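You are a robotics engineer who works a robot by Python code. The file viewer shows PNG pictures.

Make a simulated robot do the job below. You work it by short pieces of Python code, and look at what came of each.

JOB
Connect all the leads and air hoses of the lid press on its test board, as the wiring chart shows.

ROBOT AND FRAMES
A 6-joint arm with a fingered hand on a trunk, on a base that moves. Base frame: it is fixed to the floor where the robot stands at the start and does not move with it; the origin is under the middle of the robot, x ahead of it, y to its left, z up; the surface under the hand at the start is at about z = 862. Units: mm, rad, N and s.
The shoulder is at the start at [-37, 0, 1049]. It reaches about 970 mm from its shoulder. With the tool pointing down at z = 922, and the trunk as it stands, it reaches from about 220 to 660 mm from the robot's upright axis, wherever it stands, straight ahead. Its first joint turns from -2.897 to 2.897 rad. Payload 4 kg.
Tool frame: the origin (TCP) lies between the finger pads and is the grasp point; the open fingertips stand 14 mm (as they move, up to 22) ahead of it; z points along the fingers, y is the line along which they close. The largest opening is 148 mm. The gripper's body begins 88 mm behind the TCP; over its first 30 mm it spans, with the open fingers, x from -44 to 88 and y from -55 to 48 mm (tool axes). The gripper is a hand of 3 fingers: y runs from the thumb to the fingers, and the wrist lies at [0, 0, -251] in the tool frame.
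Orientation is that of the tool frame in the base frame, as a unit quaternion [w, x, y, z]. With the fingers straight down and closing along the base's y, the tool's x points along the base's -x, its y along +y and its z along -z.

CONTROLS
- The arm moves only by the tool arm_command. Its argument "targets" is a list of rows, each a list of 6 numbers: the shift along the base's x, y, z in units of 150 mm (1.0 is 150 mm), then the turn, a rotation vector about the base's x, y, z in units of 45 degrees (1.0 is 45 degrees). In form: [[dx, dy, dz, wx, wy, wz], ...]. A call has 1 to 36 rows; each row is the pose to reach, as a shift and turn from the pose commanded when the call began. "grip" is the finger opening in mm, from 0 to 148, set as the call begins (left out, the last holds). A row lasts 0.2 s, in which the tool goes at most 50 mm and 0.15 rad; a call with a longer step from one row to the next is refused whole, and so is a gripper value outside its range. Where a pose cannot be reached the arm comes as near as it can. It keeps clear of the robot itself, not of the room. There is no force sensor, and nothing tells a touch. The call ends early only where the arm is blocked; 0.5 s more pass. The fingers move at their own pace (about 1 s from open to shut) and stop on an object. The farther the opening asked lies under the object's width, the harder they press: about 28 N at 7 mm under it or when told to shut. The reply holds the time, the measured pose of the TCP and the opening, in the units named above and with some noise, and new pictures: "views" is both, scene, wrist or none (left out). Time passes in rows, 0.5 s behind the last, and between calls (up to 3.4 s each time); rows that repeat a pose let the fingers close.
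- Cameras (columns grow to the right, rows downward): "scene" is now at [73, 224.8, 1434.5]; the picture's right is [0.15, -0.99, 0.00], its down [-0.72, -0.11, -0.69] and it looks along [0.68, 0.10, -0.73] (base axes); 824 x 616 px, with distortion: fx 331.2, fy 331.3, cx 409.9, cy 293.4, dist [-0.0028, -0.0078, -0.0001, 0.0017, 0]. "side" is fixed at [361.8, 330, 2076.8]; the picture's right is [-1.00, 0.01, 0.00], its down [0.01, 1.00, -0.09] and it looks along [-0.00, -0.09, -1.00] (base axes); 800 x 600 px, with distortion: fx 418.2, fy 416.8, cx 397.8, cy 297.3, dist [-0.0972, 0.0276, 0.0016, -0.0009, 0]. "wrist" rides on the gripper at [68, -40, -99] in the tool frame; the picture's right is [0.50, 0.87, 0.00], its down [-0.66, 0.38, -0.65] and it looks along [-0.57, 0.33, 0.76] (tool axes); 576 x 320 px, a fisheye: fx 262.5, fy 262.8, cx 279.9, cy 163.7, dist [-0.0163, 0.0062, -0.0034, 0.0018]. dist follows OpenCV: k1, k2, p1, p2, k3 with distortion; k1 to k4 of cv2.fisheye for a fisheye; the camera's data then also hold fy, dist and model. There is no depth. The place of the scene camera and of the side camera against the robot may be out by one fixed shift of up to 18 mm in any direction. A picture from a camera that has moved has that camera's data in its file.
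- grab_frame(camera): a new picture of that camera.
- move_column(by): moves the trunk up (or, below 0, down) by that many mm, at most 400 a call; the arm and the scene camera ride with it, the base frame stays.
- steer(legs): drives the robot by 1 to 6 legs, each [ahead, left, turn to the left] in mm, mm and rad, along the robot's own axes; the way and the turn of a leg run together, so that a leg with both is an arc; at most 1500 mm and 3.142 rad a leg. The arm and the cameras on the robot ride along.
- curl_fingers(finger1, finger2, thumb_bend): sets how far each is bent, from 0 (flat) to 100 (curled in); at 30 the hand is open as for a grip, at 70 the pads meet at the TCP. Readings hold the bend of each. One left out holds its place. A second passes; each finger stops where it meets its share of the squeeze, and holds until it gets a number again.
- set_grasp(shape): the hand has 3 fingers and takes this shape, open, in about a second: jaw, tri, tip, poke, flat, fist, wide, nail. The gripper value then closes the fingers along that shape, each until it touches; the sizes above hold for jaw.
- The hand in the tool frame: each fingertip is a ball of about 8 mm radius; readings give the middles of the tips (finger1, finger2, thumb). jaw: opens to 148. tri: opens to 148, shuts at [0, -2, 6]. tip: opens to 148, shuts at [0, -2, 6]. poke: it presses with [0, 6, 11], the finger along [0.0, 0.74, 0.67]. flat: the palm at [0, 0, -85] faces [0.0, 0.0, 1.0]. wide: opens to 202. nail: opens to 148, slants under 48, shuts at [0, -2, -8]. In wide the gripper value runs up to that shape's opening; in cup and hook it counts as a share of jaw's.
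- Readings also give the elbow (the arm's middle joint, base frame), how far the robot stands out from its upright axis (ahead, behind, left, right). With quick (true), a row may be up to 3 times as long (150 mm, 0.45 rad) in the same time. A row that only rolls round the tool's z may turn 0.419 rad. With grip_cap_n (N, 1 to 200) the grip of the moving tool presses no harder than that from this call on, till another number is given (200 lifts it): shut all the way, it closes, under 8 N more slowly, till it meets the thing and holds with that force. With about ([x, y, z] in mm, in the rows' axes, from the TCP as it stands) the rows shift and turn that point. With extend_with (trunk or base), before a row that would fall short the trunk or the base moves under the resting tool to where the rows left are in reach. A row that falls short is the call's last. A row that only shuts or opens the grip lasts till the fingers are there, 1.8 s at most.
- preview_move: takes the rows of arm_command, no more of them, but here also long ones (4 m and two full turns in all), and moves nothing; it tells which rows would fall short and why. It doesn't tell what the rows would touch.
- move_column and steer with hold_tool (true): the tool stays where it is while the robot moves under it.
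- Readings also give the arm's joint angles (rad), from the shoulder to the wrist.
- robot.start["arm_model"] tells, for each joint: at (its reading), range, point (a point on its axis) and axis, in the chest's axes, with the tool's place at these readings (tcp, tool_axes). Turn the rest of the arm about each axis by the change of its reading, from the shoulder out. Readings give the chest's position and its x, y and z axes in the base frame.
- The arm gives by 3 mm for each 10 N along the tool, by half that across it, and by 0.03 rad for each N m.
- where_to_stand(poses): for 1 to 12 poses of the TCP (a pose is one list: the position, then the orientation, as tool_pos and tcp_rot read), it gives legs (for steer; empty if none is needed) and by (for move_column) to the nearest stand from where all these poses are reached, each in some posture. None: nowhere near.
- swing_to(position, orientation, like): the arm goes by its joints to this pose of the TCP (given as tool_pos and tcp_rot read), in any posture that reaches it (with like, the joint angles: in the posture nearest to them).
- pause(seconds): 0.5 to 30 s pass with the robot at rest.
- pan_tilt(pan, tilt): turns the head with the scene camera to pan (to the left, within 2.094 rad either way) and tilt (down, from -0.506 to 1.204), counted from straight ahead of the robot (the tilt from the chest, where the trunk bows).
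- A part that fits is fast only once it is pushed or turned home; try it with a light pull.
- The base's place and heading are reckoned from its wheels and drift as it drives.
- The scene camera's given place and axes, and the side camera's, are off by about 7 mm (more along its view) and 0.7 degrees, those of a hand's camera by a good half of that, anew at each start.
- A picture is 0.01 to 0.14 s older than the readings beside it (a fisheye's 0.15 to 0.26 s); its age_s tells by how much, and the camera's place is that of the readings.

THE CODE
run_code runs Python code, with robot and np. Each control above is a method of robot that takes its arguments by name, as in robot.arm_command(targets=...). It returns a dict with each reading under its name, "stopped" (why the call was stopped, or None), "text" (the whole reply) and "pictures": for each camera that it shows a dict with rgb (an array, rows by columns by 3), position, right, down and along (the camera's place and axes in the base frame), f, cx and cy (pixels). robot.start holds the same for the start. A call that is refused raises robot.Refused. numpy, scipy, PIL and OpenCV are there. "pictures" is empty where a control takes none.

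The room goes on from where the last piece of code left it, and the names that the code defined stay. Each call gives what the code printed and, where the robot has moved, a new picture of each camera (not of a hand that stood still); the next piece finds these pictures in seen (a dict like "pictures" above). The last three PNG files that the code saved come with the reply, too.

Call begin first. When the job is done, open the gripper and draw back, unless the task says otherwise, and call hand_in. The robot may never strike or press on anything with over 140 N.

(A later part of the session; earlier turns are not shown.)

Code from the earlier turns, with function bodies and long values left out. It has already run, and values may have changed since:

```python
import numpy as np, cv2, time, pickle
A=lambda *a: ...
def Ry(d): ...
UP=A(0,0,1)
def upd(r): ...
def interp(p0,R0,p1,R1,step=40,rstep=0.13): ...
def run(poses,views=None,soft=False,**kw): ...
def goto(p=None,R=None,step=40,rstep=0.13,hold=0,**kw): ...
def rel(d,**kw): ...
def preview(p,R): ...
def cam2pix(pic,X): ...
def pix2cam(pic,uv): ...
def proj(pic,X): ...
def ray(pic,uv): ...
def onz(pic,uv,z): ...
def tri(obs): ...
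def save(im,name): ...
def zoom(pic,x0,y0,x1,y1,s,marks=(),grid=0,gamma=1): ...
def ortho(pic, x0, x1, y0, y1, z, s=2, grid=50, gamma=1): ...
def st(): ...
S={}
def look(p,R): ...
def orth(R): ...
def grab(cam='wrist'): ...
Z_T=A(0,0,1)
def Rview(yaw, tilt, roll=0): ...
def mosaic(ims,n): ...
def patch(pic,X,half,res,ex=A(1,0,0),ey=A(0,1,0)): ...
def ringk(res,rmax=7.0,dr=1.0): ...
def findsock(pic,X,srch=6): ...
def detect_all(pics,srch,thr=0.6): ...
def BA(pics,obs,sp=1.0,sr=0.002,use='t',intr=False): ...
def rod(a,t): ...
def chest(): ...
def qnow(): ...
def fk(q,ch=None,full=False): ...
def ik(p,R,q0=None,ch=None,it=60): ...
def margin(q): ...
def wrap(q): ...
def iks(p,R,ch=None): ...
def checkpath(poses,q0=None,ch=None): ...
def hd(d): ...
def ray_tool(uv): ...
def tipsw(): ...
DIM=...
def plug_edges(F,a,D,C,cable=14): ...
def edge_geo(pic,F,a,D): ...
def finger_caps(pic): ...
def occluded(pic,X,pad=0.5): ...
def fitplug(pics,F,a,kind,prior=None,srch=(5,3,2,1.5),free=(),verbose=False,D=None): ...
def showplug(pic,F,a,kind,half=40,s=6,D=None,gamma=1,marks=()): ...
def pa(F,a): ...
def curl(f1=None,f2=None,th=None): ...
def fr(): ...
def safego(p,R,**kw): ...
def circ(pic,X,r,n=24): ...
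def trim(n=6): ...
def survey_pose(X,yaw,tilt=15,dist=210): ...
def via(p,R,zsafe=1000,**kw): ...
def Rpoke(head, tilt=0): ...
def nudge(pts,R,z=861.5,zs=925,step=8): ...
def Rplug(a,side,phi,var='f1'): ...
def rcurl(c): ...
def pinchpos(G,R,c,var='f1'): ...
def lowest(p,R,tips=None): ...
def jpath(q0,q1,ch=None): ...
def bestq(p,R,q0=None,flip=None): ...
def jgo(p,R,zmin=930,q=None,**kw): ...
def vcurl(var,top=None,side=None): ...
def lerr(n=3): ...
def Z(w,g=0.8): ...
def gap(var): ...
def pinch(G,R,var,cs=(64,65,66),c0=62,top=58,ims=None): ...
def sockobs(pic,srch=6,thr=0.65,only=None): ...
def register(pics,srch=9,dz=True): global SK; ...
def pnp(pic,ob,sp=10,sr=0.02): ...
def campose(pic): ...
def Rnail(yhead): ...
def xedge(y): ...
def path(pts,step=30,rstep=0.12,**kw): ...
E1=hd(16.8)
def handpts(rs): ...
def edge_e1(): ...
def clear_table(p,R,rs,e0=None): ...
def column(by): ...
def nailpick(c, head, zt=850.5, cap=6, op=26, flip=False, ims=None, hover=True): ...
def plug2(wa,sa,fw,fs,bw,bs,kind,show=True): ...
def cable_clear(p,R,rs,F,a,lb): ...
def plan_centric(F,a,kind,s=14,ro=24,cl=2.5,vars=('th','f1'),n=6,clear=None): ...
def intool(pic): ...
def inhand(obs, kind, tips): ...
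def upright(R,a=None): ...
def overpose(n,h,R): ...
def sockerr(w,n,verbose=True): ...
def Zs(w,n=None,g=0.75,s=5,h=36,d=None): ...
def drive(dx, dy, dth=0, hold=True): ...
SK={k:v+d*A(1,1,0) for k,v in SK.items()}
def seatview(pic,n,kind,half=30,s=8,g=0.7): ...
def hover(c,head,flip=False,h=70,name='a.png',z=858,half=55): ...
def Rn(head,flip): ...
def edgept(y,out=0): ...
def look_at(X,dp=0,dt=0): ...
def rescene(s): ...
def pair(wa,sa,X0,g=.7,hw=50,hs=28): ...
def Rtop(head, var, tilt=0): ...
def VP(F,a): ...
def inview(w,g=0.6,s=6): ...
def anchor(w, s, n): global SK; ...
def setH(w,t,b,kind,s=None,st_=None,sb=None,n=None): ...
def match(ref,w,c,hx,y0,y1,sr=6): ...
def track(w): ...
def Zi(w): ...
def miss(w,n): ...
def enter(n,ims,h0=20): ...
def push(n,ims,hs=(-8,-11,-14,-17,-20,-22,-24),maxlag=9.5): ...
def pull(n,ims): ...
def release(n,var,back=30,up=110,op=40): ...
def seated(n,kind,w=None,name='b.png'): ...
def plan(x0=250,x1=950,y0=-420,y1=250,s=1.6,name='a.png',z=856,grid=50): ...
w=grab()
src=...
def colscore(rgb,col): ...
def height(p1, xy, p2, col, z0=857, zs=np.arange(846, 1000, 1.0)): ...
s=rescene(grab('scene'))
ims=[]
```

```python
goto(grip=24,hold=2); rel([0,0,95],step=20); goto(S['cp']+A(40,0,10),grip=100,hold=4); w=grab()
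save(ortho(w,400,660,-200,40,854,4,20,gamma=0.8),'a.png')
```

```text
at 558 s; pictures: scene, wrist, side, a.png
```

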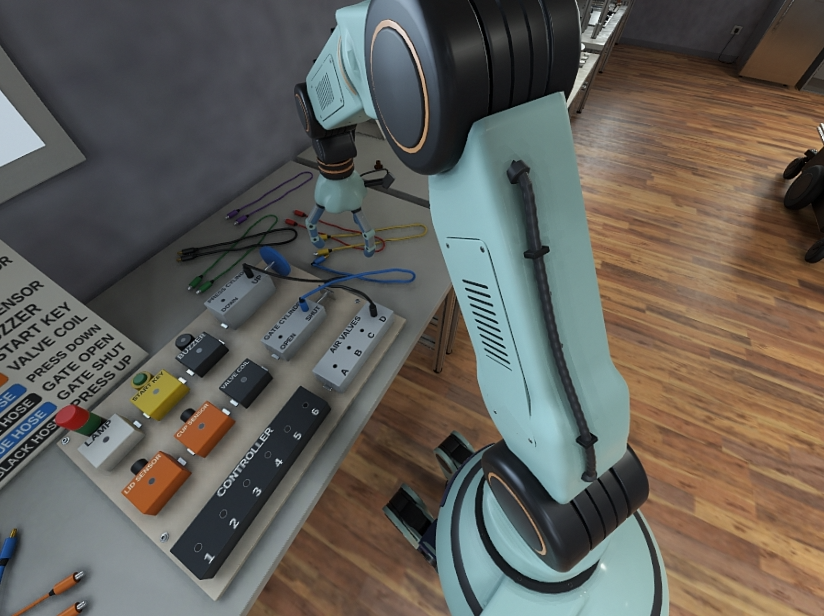

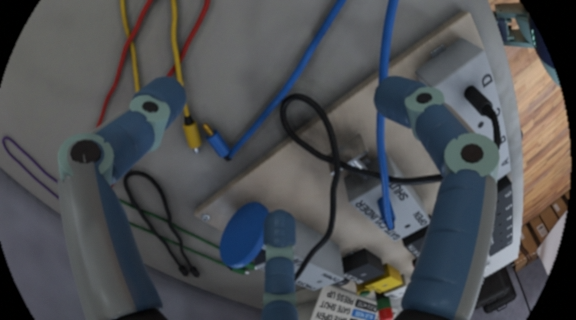

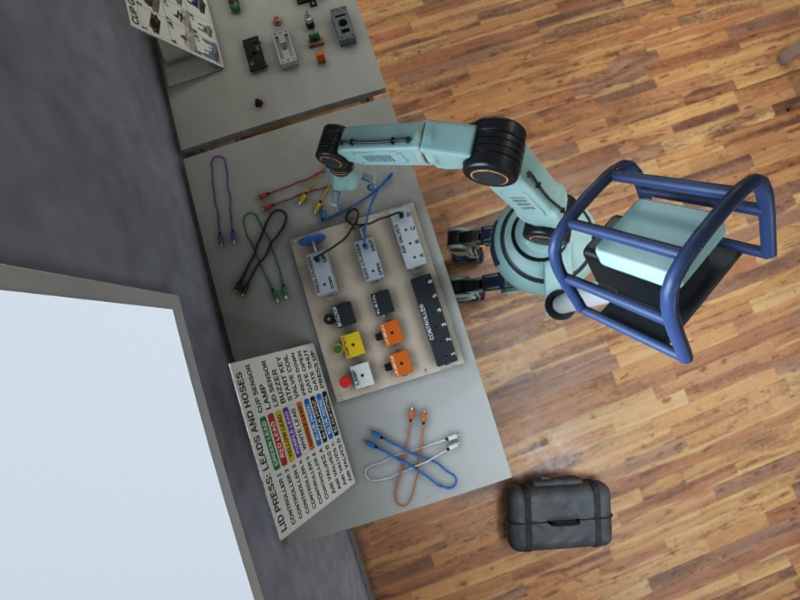

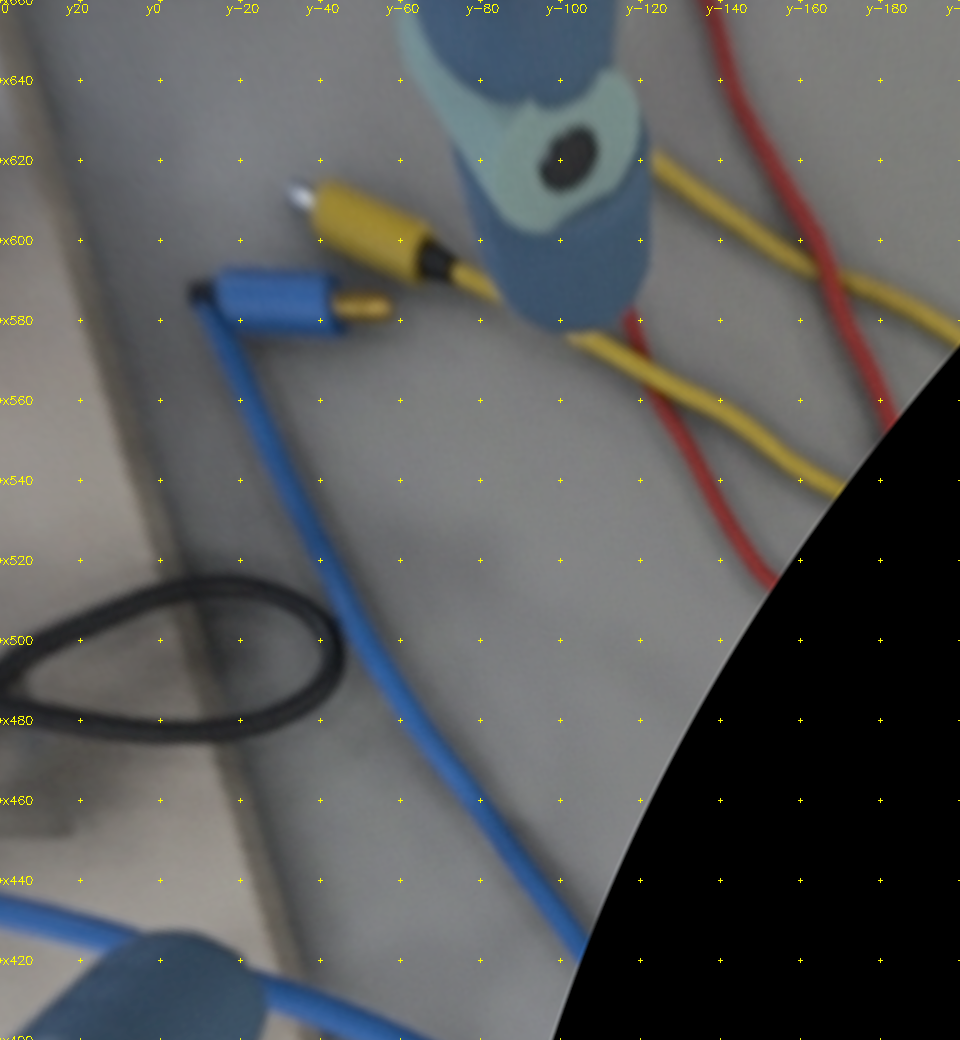

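```python
goto(grip=20,hold=3)
hover((548,-25),22,False,h=62,z=853,half=50,name='b.png'); st()
```

```text
p [540.2 -36.8 911.6] err [-0.41 -2.34 -0.4 ] rerr [ 0.56  0.11 -0.21] q [0.15, 0.494, 0.0, 1.47, 0.044, 1.002, -2.117] tips [[15.1, 8.1, -7.5], [-15.2, 8.9, -7.0], [-0.2, -17.8, -8.6]] t 561.0
at 561 s; pictures: scene, wrist, side, b.png
```

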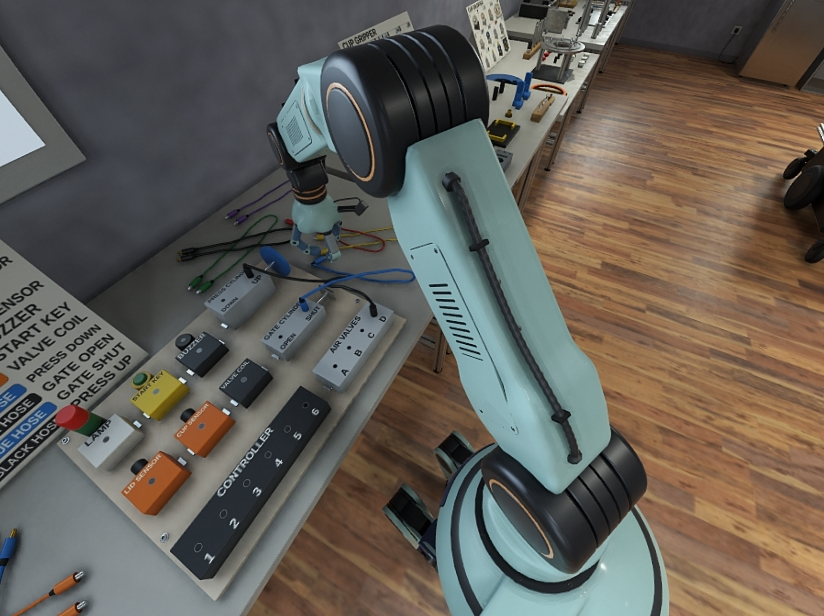

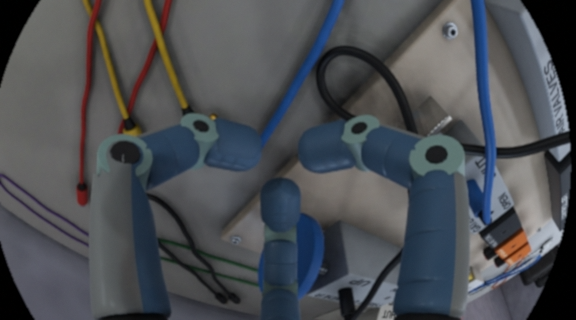

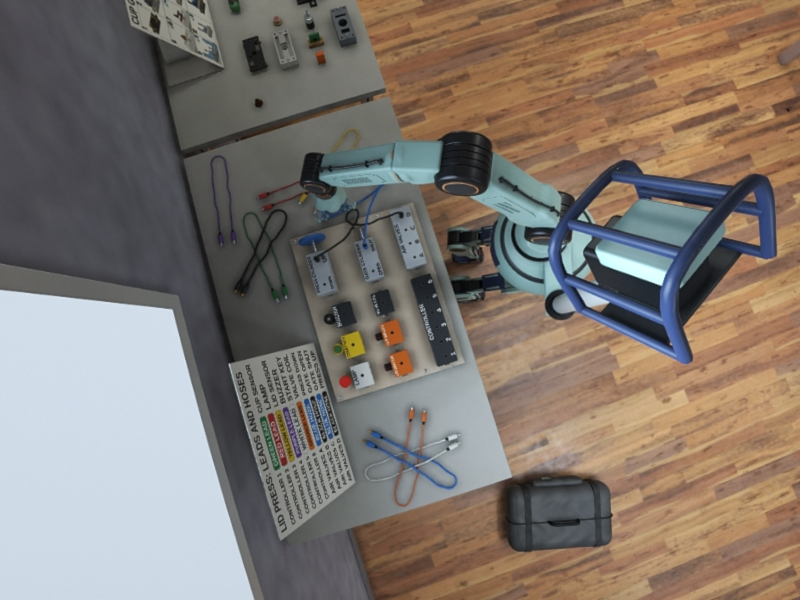

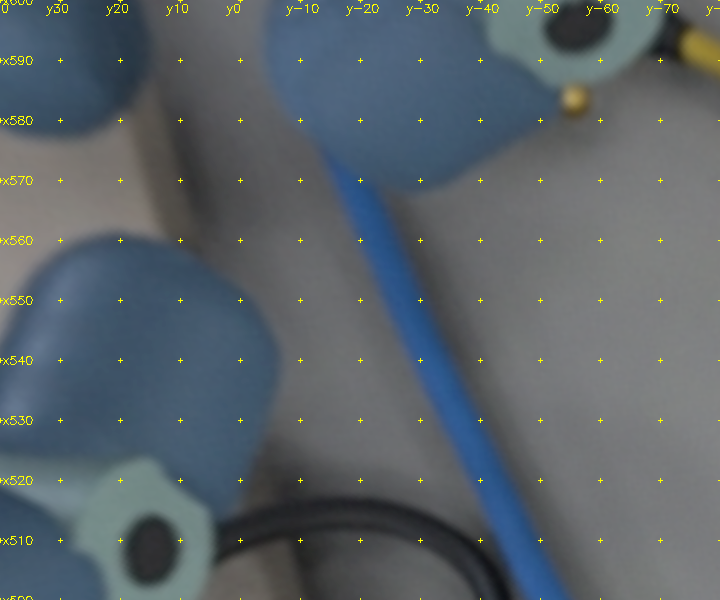

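```python
ims=[]; nailpick((548,-28.3),25,zt=848.5,flip=False,op=20,cap=6,ims=ims)
rel([0,0,16],step=6,hold=1); ims.append(Z(grab())); fr()
save(mosaic(ims,3),'a.png')
```

```text
e [-1.43 -1.68  0.4 ] down [ 0.7  -0.08  4.1 ]
r [17.1  15.97 17.8 ] z [-8.7 -8.7 -8.6] bend [70.0, 71.0, 58.0] world z [861.27 861.56 860.95]
width 6.5
r [13.55 12.09 11.2 ] z [-8.7 -7.3 -8.2] bend [72.0, 73.0, 62.0] world z [860.13 858.96 859.59]
r [12.33 11.01 11.2 ] z [-8.4 -7.7 -8.2] bend [72.0, 73.0, 62.0] world z [873.48 873.06 873.34]
at 568 s; pictures: scene, wrist, side, a.png
```

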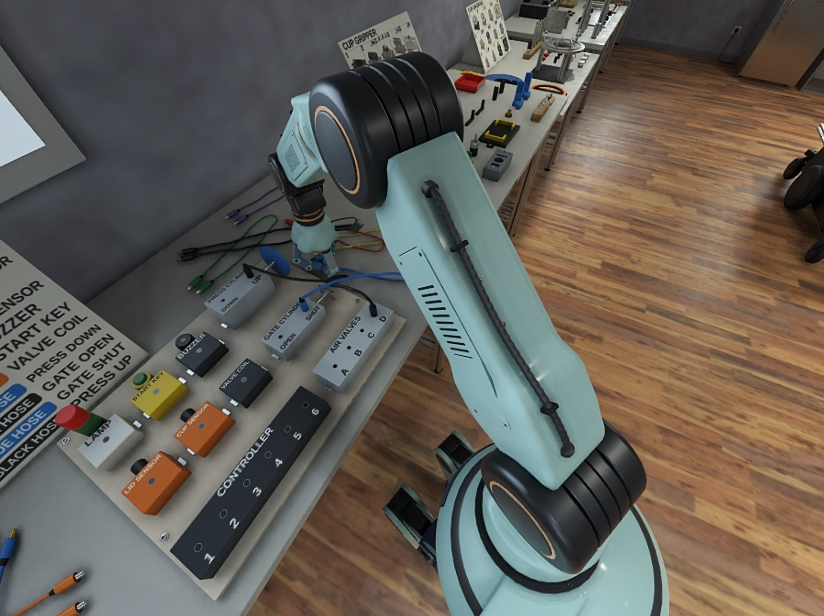

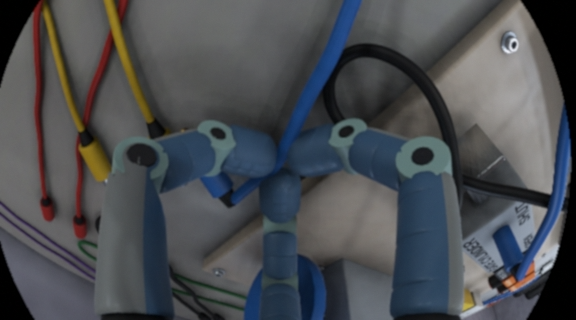

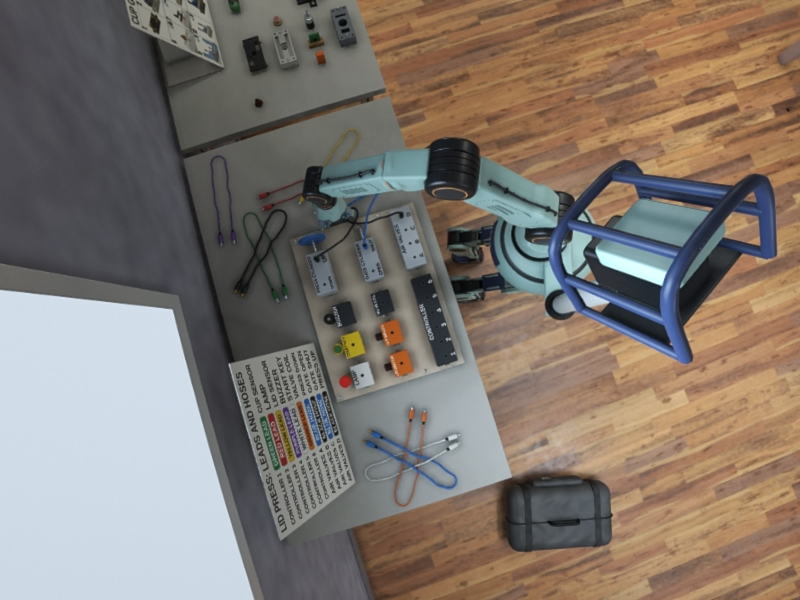

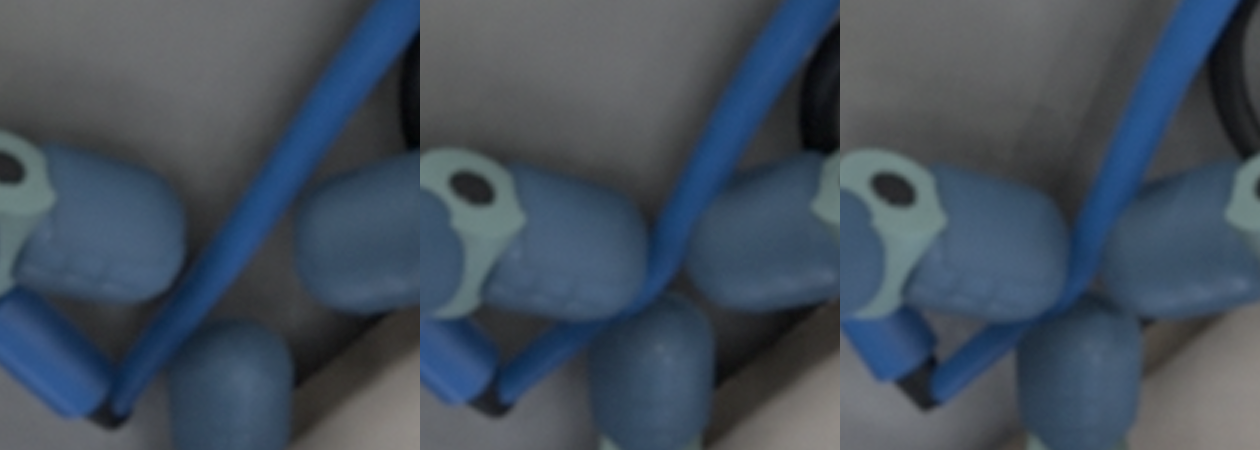

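```python
pe=edgept(-165,12)
pts=[(A(548,-30,925),Rn(25,False)),(A(545,-100,955),Rn(-15,False)),(A(510,-190,960),Rn(-70,False)),(A(420,-230,945),Rn(-125,False)),(A(330,-200,925),Rn(-160,False)),(pe+A(0,0,915),Rn(-165,False))]
ps=[];a=(S['cp'],S['cR'])
for b in pts: ps+=interp(*a,*b); a=b
ok,m,dq,qs=checkpath(ps); print(ok,m,dq,qs[-1])
if ok and m>0.05:
    path(pts,step=22,rstep=0.1); goto(pe+A(0,0,860),step=12,hold=2); fr(); st()
```

```text
True 0.3790658042311028 0.1067515284652068 [0.62 0.09 2.19 0.16 0.72 0.58]
r [13.62 10.56 11.2 ] z [-7.4 -8.1 -8.2] bend [73.0, 73.0, 62.0] world z [868.89 869.85 869.73]
p [ 291.2 -169.9  861.6] err [-0.1  -1.43  1.6 ] rerr [-0.54  0.62  0.06] q [0.6, 0.211, 0.0, 2.222, 0.164, 0.567, 0.579] tips [[11.8, 6.8, -7.4], [-8.1, 7.1, -8.1], [0.0, -11.2, -8.2]] t 578.3
at 578 s; pictures: scene, wrist, side
```

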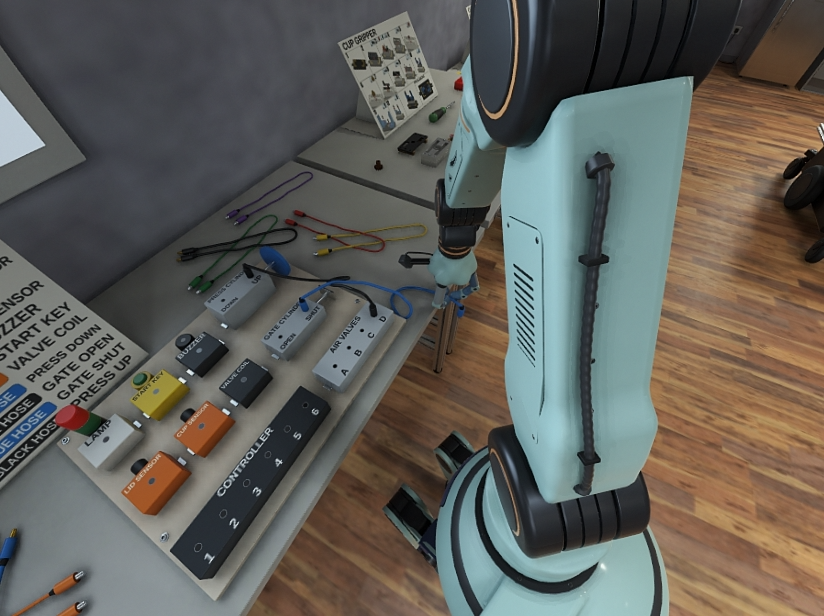

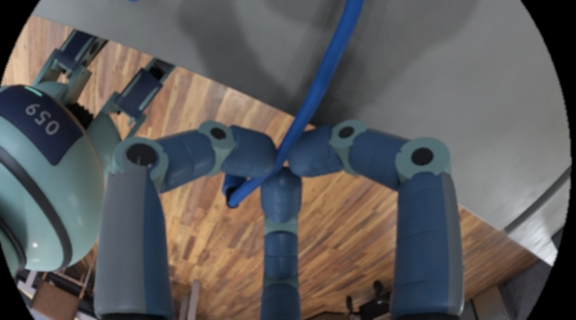

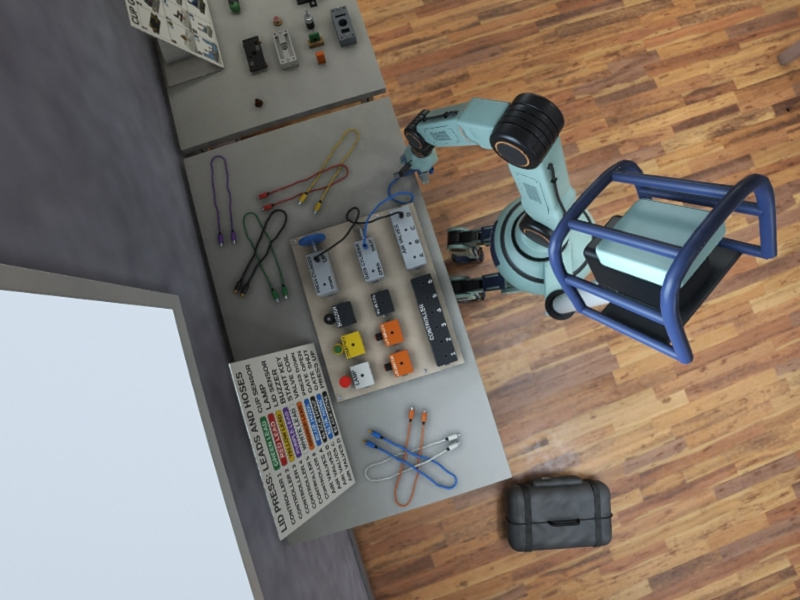

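```python
rel([0,0,-9],step=4,hold=1); goto(grip=28,hold=4); rel([0,0,65],step=15,hold=3)
w=grab(); s=rescene(grab('scene')); save(zoom(s,360,250,500,370,6,grid=20,gamma=0.8),'b.png')
```

```text
scene pnp 17 [ 6.69 -1.99  2.47  0.05  0.05  0.43] 0.03
at 585 s; pictures: scene, wrist, side, b.png
```

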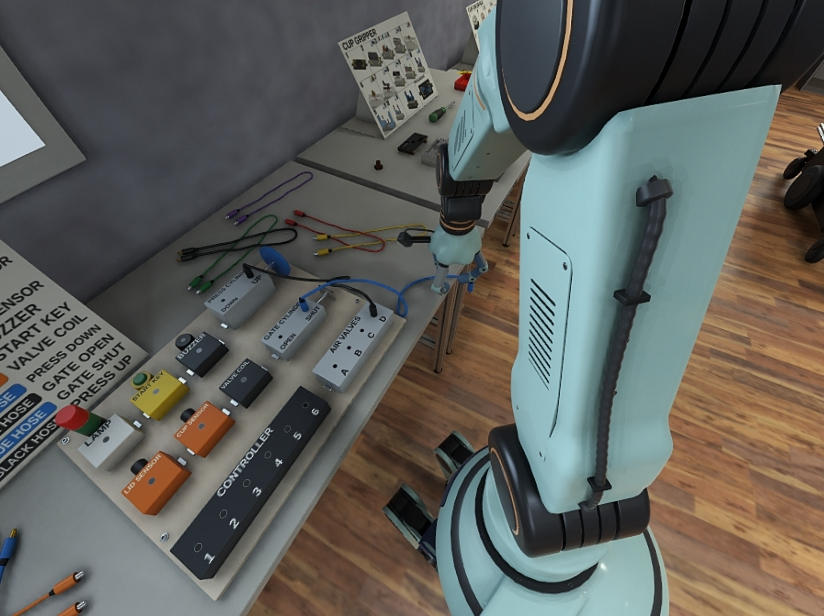

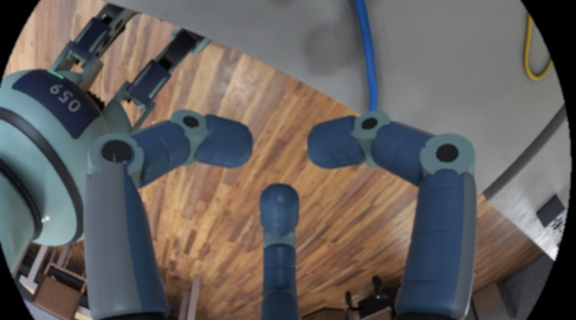

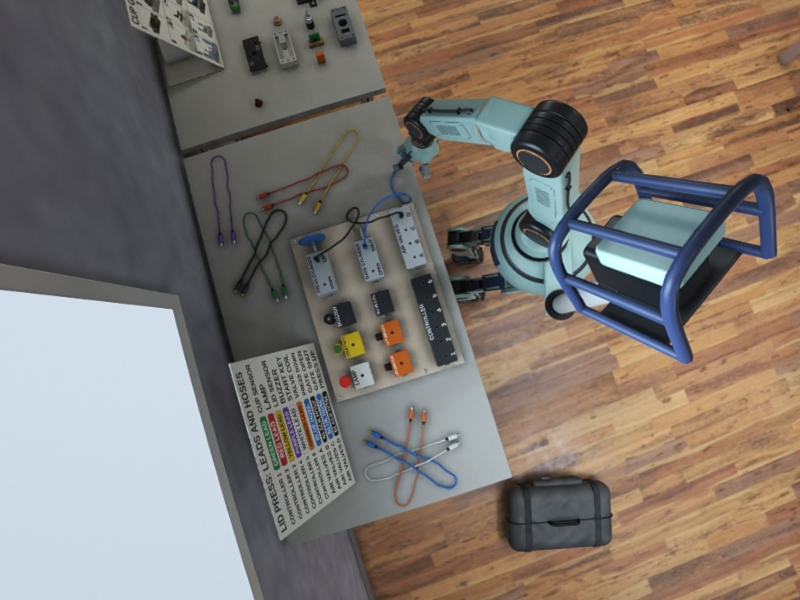

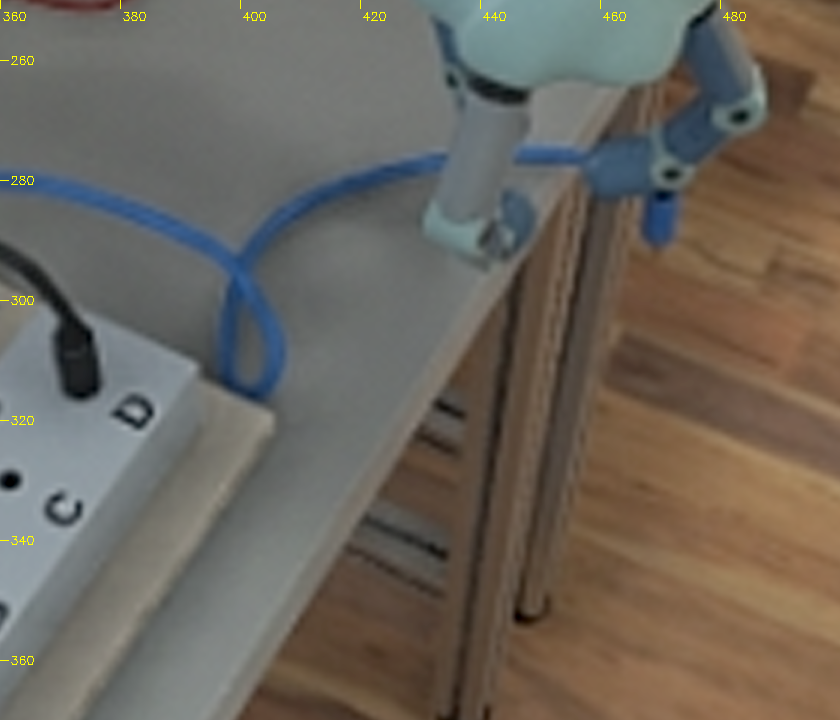

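```python
N=onz(s,(470,289),822); print(N,'out',edge_e1()-N@E1)
rel([0,0,20]); upd(robot.set_grasp(shape='jaw'))
Rg=Rtop(30,'th',-7)
jgo(A(N[0],N[1],925)-10*E1,Rg,zmin=880,grip=60,hold=3)
wa=grab(); sa=rescene(grab('scene'))
save(pair(wa,sa,N+A(0,0,10)),'a.png'); st()
```

```text
[ 287.09 -249.88  822.  ] out 39.565406941978836
scene pnp 17 [ 6.6  -2.04  2.43  0.04  0.09  0.44] 0.04
p [ 276.5 -254.8  926.5] err [-1.01 -2.03  1.5 ] rerr [-0.42 -0.75  0.09] q [0.892, 0.18, 0.0, 2.07, 0.38, 0.782, -1.676] tips [[33.3, 18.4, 5.7], [-33.6, 18.5, 6.4], [0.1, -38.1, 6.8]] t 591.6
at 592 s; pictures: scene, wrist, side, a.png
```

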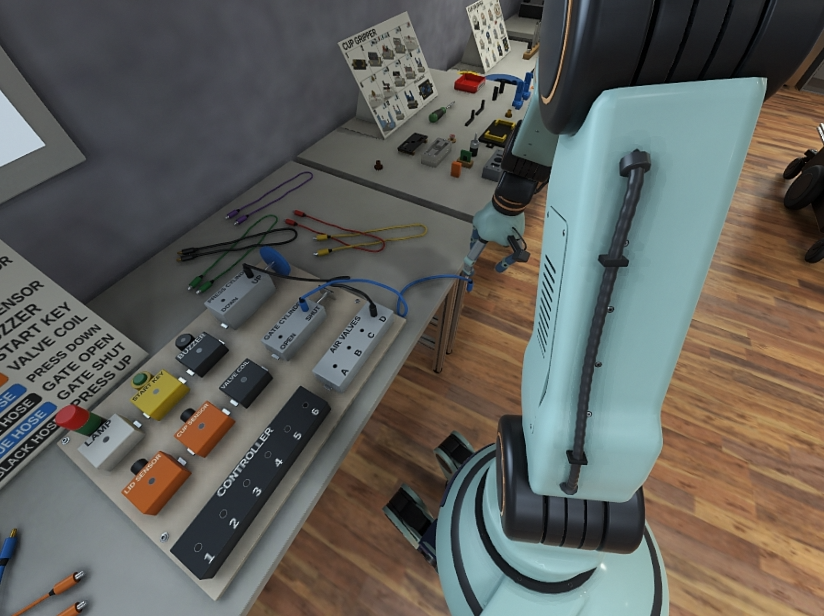

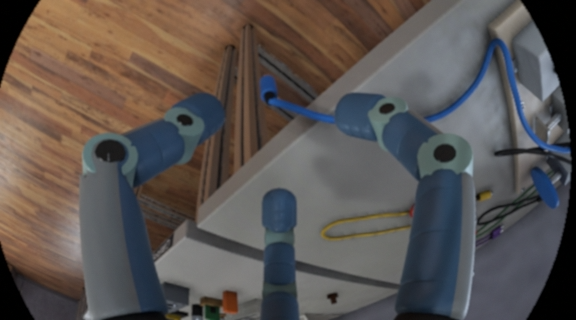

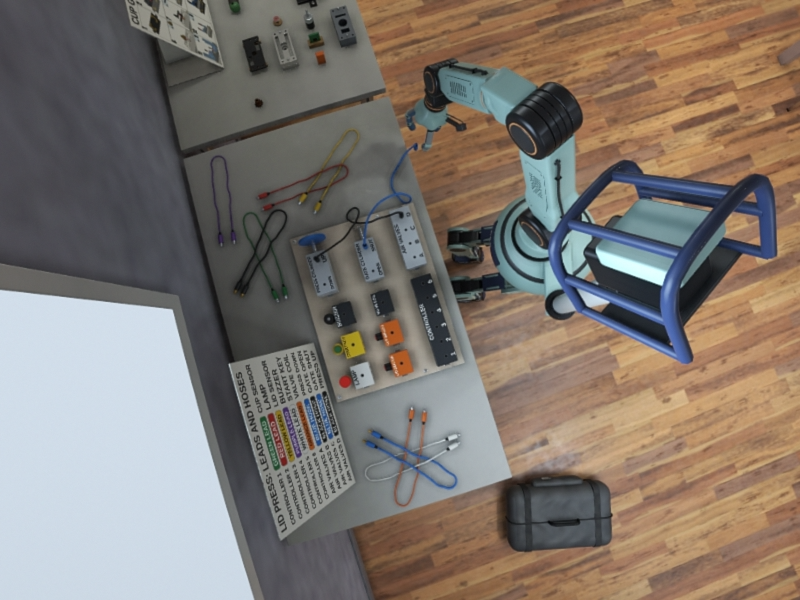

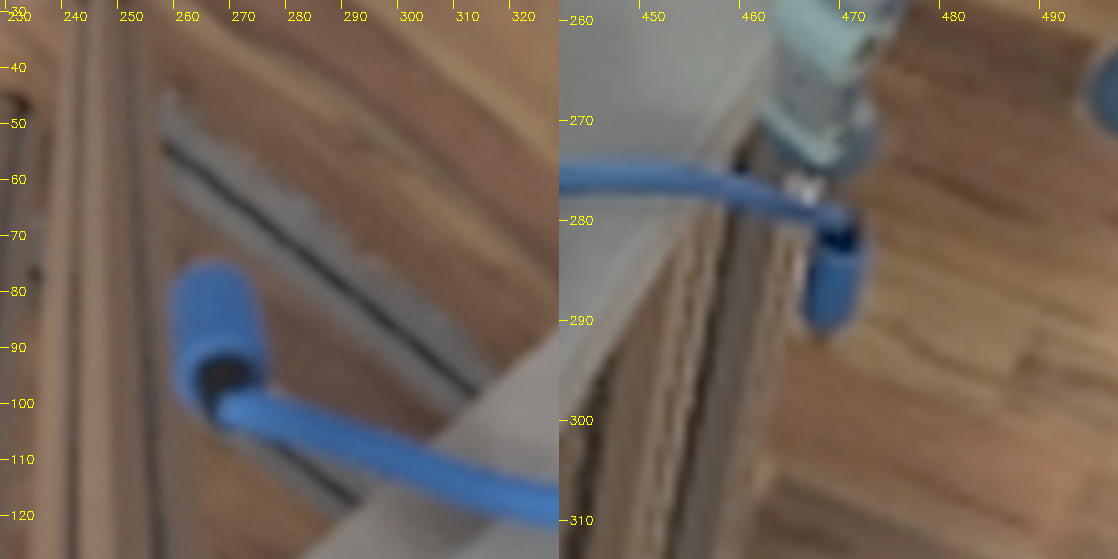

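```python
src='''
def hangplan(F,ch,kind,out=0.5,dz=14.5,clear=None,op=22):
    clear=clear or clear_table; c=[]
    for g in range(int(ch)-35,int(ch)+36,5):
        for t in (0,-4,-7,-10,-13):
            R=Rtop(g,'th',t); p=F+A(0,0,dz)-R@(6*Z_T)-out*E1; k=min(clear(p+A(0,0,h),R,[op]*3) for h in (0,15,30))
            c.append((-min(k,7)+0.08*max(abs(g-ch)-10,0)+0.1*abs(t),g,t,k,p,R))
    c.sort(key=lambda x:x[0]); x=c[0]; print('gap %d tilt %d clear %.1f'%x[1:4]); return x[4],x[5],x[3]
def hangfit(wa,sa,bw,bs,kind,ch,h=45):
    B,res=tri([(wa,bw),(sa,bs)]); F0=B-A(0,0,DIM[kind]['lb']); print(B,res)
    F,a,_=fitplug([wa],F0,-UP,kind,prior=lambda F_,a_:np.r_[VP(F_,a_),(F_[2]-F0[2])/1.],srch=(4,3,2,1.5)); print(pa(F,a),'out %.1f'%(edge_e1()-F@E1))
    pg,Rg,k=hangplan(F,ch,kind)
    safego(pg+A(0,0,h),Rg,grip=40,step=20,hold=3); wb=grab()
    F,a,_=fitplug([wa,wb],F,-UP,kind,prior=VP,srch=(5,3,2,1.5),verbose=True); print(pa(F,a))
    save(np.hstack([showplug(wa,F,a,kind),showplug(wb,F,a,kind)]),'a.png'); return F,a
def hanggrab(pg,Rg,op=28,cap=14):
    safego(pg+A(0,0,38),Rg,grip=op,hold=3); e=lerr(); ims=[Z(grab())]
    goto(pg-e+A(0,0,15),step=6); goto(pg-e,step=5,hold=1); ims.append(Z(grab())); print('e',e,'down',S['p']-S['cp']-e)
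    goto(grip=0,grip_cap_n=5,hold=5); ims.append(Z(grab())); fr()
    goto(grip=0,grip_cap_n=cap,hold=3); ims.append(Z(grab())); fr()
    save(mosaic(ims,4),'b.png')
def heldview(name='b.png'):
    w=grab(); s=grab('scene'); c=proj(rescene(dict(s)),S['p']+S['R']@A(0,0,22))[0]
    save(np.hstack([inview(w),zoom(s,int(c[0])-25,int(c[1])-30,int(c[0])+25,int(c[1])+30,11,grid=10,gamma=0.7)]),name); return w,s
'''
exec(src); open('lib16.py','w').write(src)
F,a=hangfit(wa,sa,(268.5,96),(470,282.5),'hose',50)
```

```text
[ 301.38 -267.18  820.3 ] [0.76 0.76]
F [ 299.77 -266.08  796.68] heading -74.2 pitch -87.7 out 32.1
gap 20 tilt -13 clear 7.1
cost 31.4 n 80 {}
F [ 300.73 -265.29  798.35] heading -95.4 pitch -88.9
at 593 s; pictures: scene, wrist, side, a.png
```

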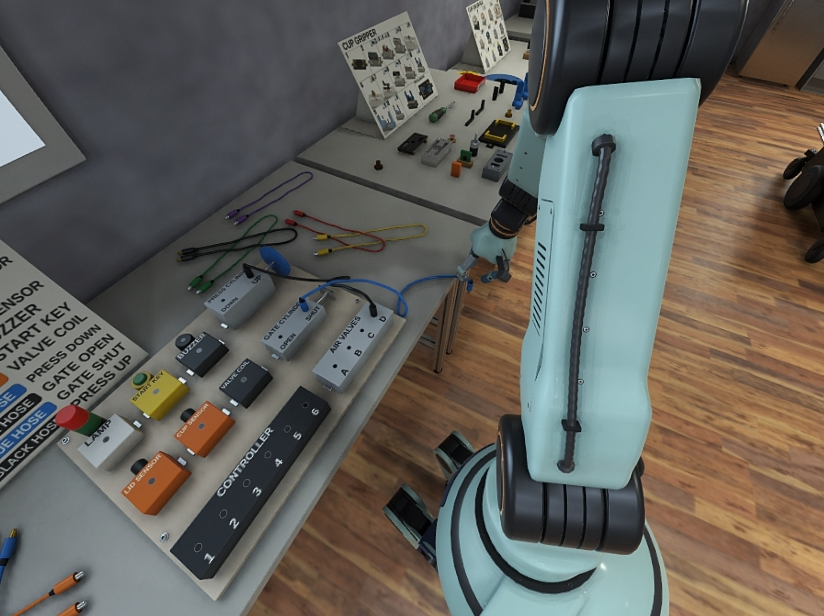

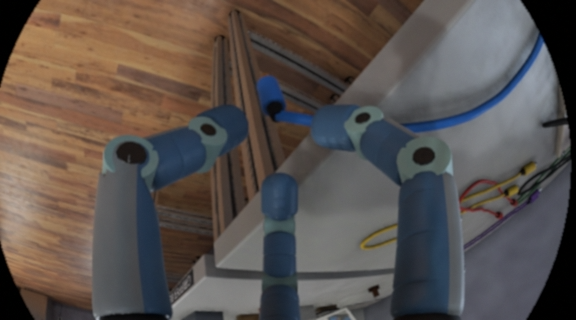

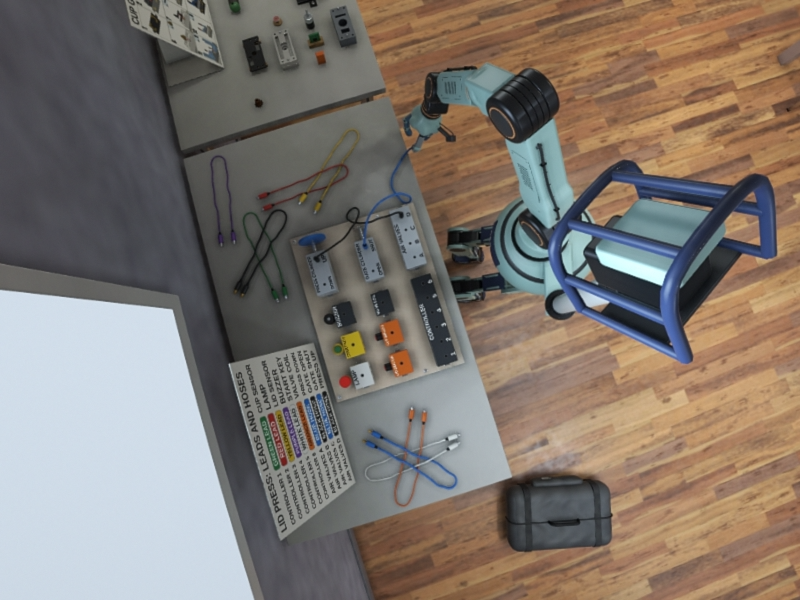

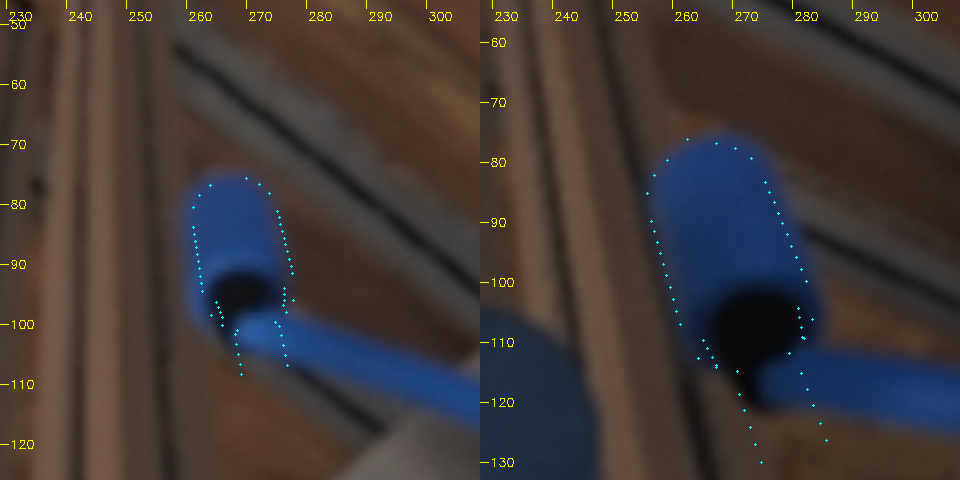

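```python
wb=grab()
for uv in [(285,123),(300,110.5),(325,90)]: print('edge',edge_e1()-onz(wa,uv,850)@E1)
c1=onz(wa,(269,101),830); c2=onz(wa,(308,113),851); print(c1,c2,np.degrees(np.arctan2(*(c2-c1)[1::-1])))
for g,t in ((20,-13),(26,-13),(30,-13),(30,-16),(34,-16)):
    R_=Rtop(g,'th',t); p_=F+A(0,0,14.5)-R_@(6*Z_T)-E1; print(g,t,[round(clear_table(p_+A(0,0,h),R_,[21]*3),1) for h in (0,15,30)])
```

```text
edge 17.018791868079063
edge 16.464661230453885
edge 15.577001199005878
[ 301.34 -267.28  830.  ] [ 315.04 -242.42  851.  ] 61.140242777028796
20 -13 [np.float64(6.7), np.float64(7.7), np.float64(10.0)]
26 -13 [np.float64(3.1), np.float64(4.7), np.float64(7.7)]
30 -13 [np.float64(0.8), np.float64(2.8), np.float64(6.3)]
30 -16 [np.float64(2.7), np.float64(4.1), np.float64(7.1)]
34 -16 [np.float64(0.5), np.float64(2.4), np.float64(5.8)]
at 593 s; pictures: none, as the robot has not moved
```

```python
mk=[proj(wb,edgept(y)+A(0,0,z))[0] for y in range(-340,-150,10) for z in (850,825)]
save(zoom(wb,200,0,440,260,4,marks=mk,gamma=0.7),'a.png')
```

```text
at 593 s; pictures: a.png
```

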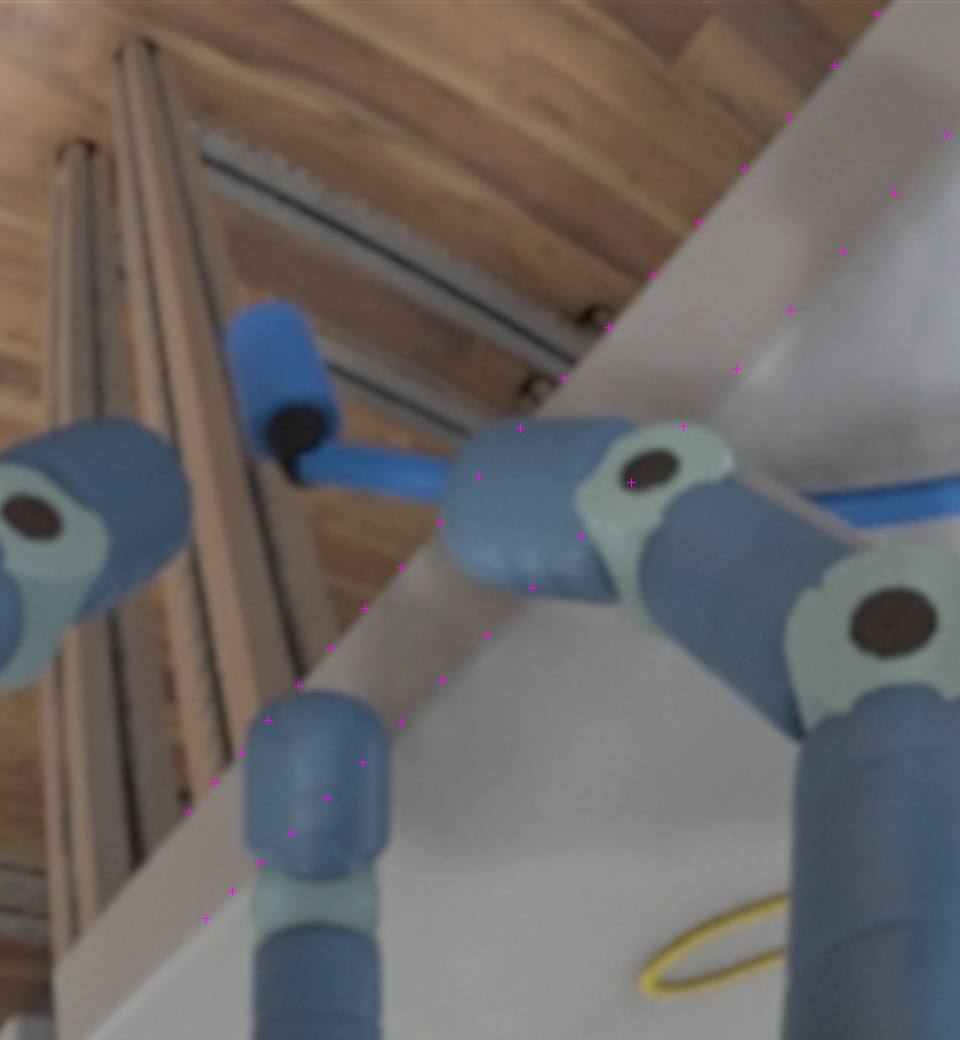

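```python
Rg=Rtop(28,'th',-14); pg=F+A(0,0,14.5)-Rg@(6*Z_T)-1.5*E1
safego(pg+A(0,0,42)-5*E1,Rg,grip=28,hold=3); e=lerr(); ims=[Z(grab())]
goto(pg-e+A(0,0,15)-4*E1,step=6); ims.append(Z(grab())); goto(pg-e-2*E1,step=5); goto(pg-e,hold=1); ims.append(Z(grab())); print('e',e,'down',S['p']-S['cp']-e)
save(mosaic(ims,3),'b.png')
```

```text
e [-0.56 -0.75  0.16] down [ 0.59 -1.2   0.33]
at 599 s; pictures: scene, wrist, side, b.png
```

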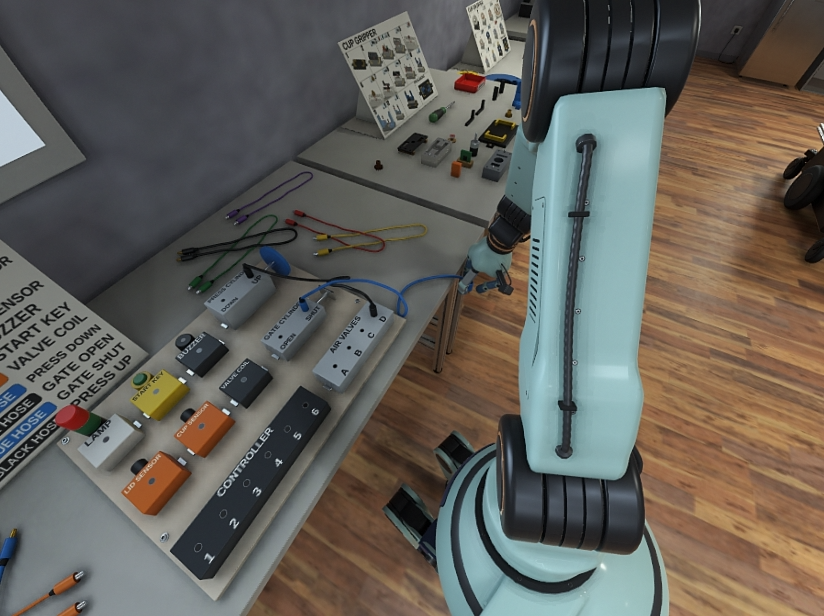

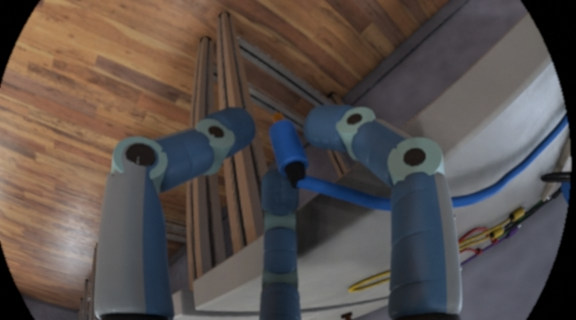

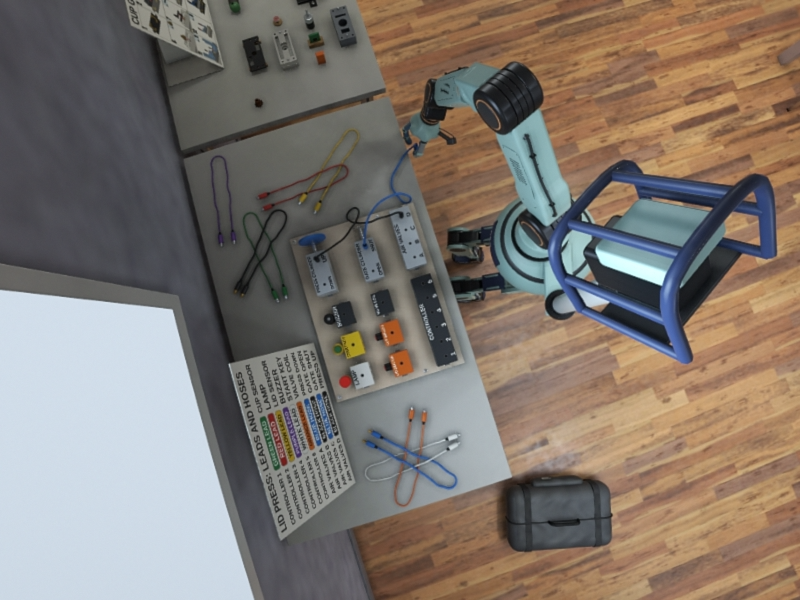

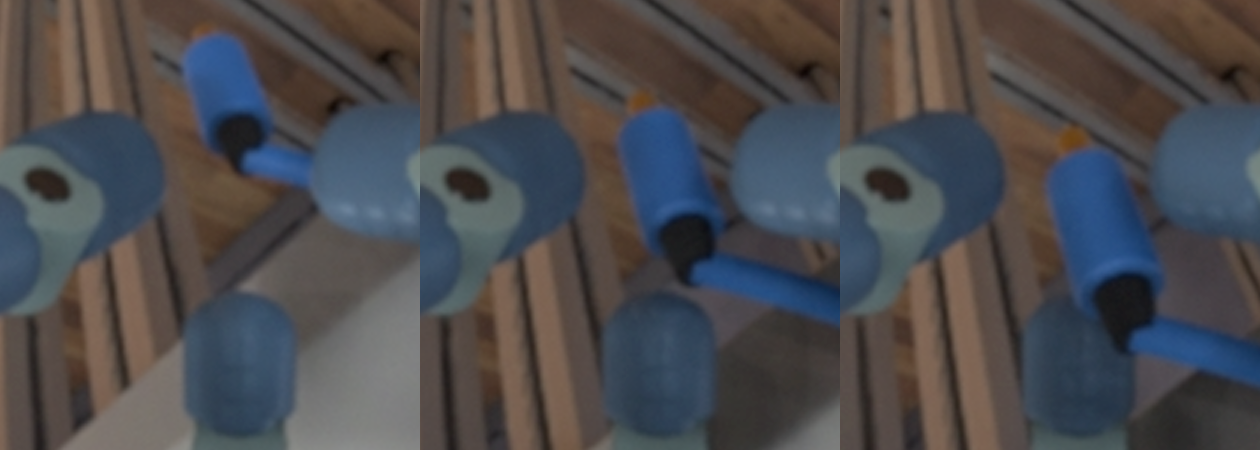

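```python
ims=[]
goto(S['cp']+A(0,0,-1.5),grip=0,grip_cap_n=5,hold=5); ims.append(Z(grab())); fr()
goto(grip=0,grip_cap_n=14,hold=3); ims.append(Z(grab())); fr(); save(mosaic(ims,2),'a.png')
p0=S['cp'].copy(); R2=Rtop(-60,'th',0)
print(iks(SK['C']+A(0,0,90),R2))
path([(p0+A(0,0,70)-6*E1,Rg),(A(290,-250,965),Rtop(25,'th',-8)),(A(270,-140,1030),Rtop(0,'th',-3))],step=25)
```

```text
r [12.65 11.37 14.4 ] z [5.2 5.7 7.1] bend [68.0, 68.0, 66.0] world z [812.05 811.57 805.18]
r [12.65 11.41 13.  ] z [5.2 5.1 4.9] bend [68.0, 69.0, 67.0] world z [812.05 812.3  807.65]
[array([ 0.03, -0.11,  2.15,  0.01,  0.92,  1.01]), array([ 0.03, -0.11,  2.15, -3.13, -0.92, -2.13])]
at 604 s; pictures: scene, wrist, side, a.png
```

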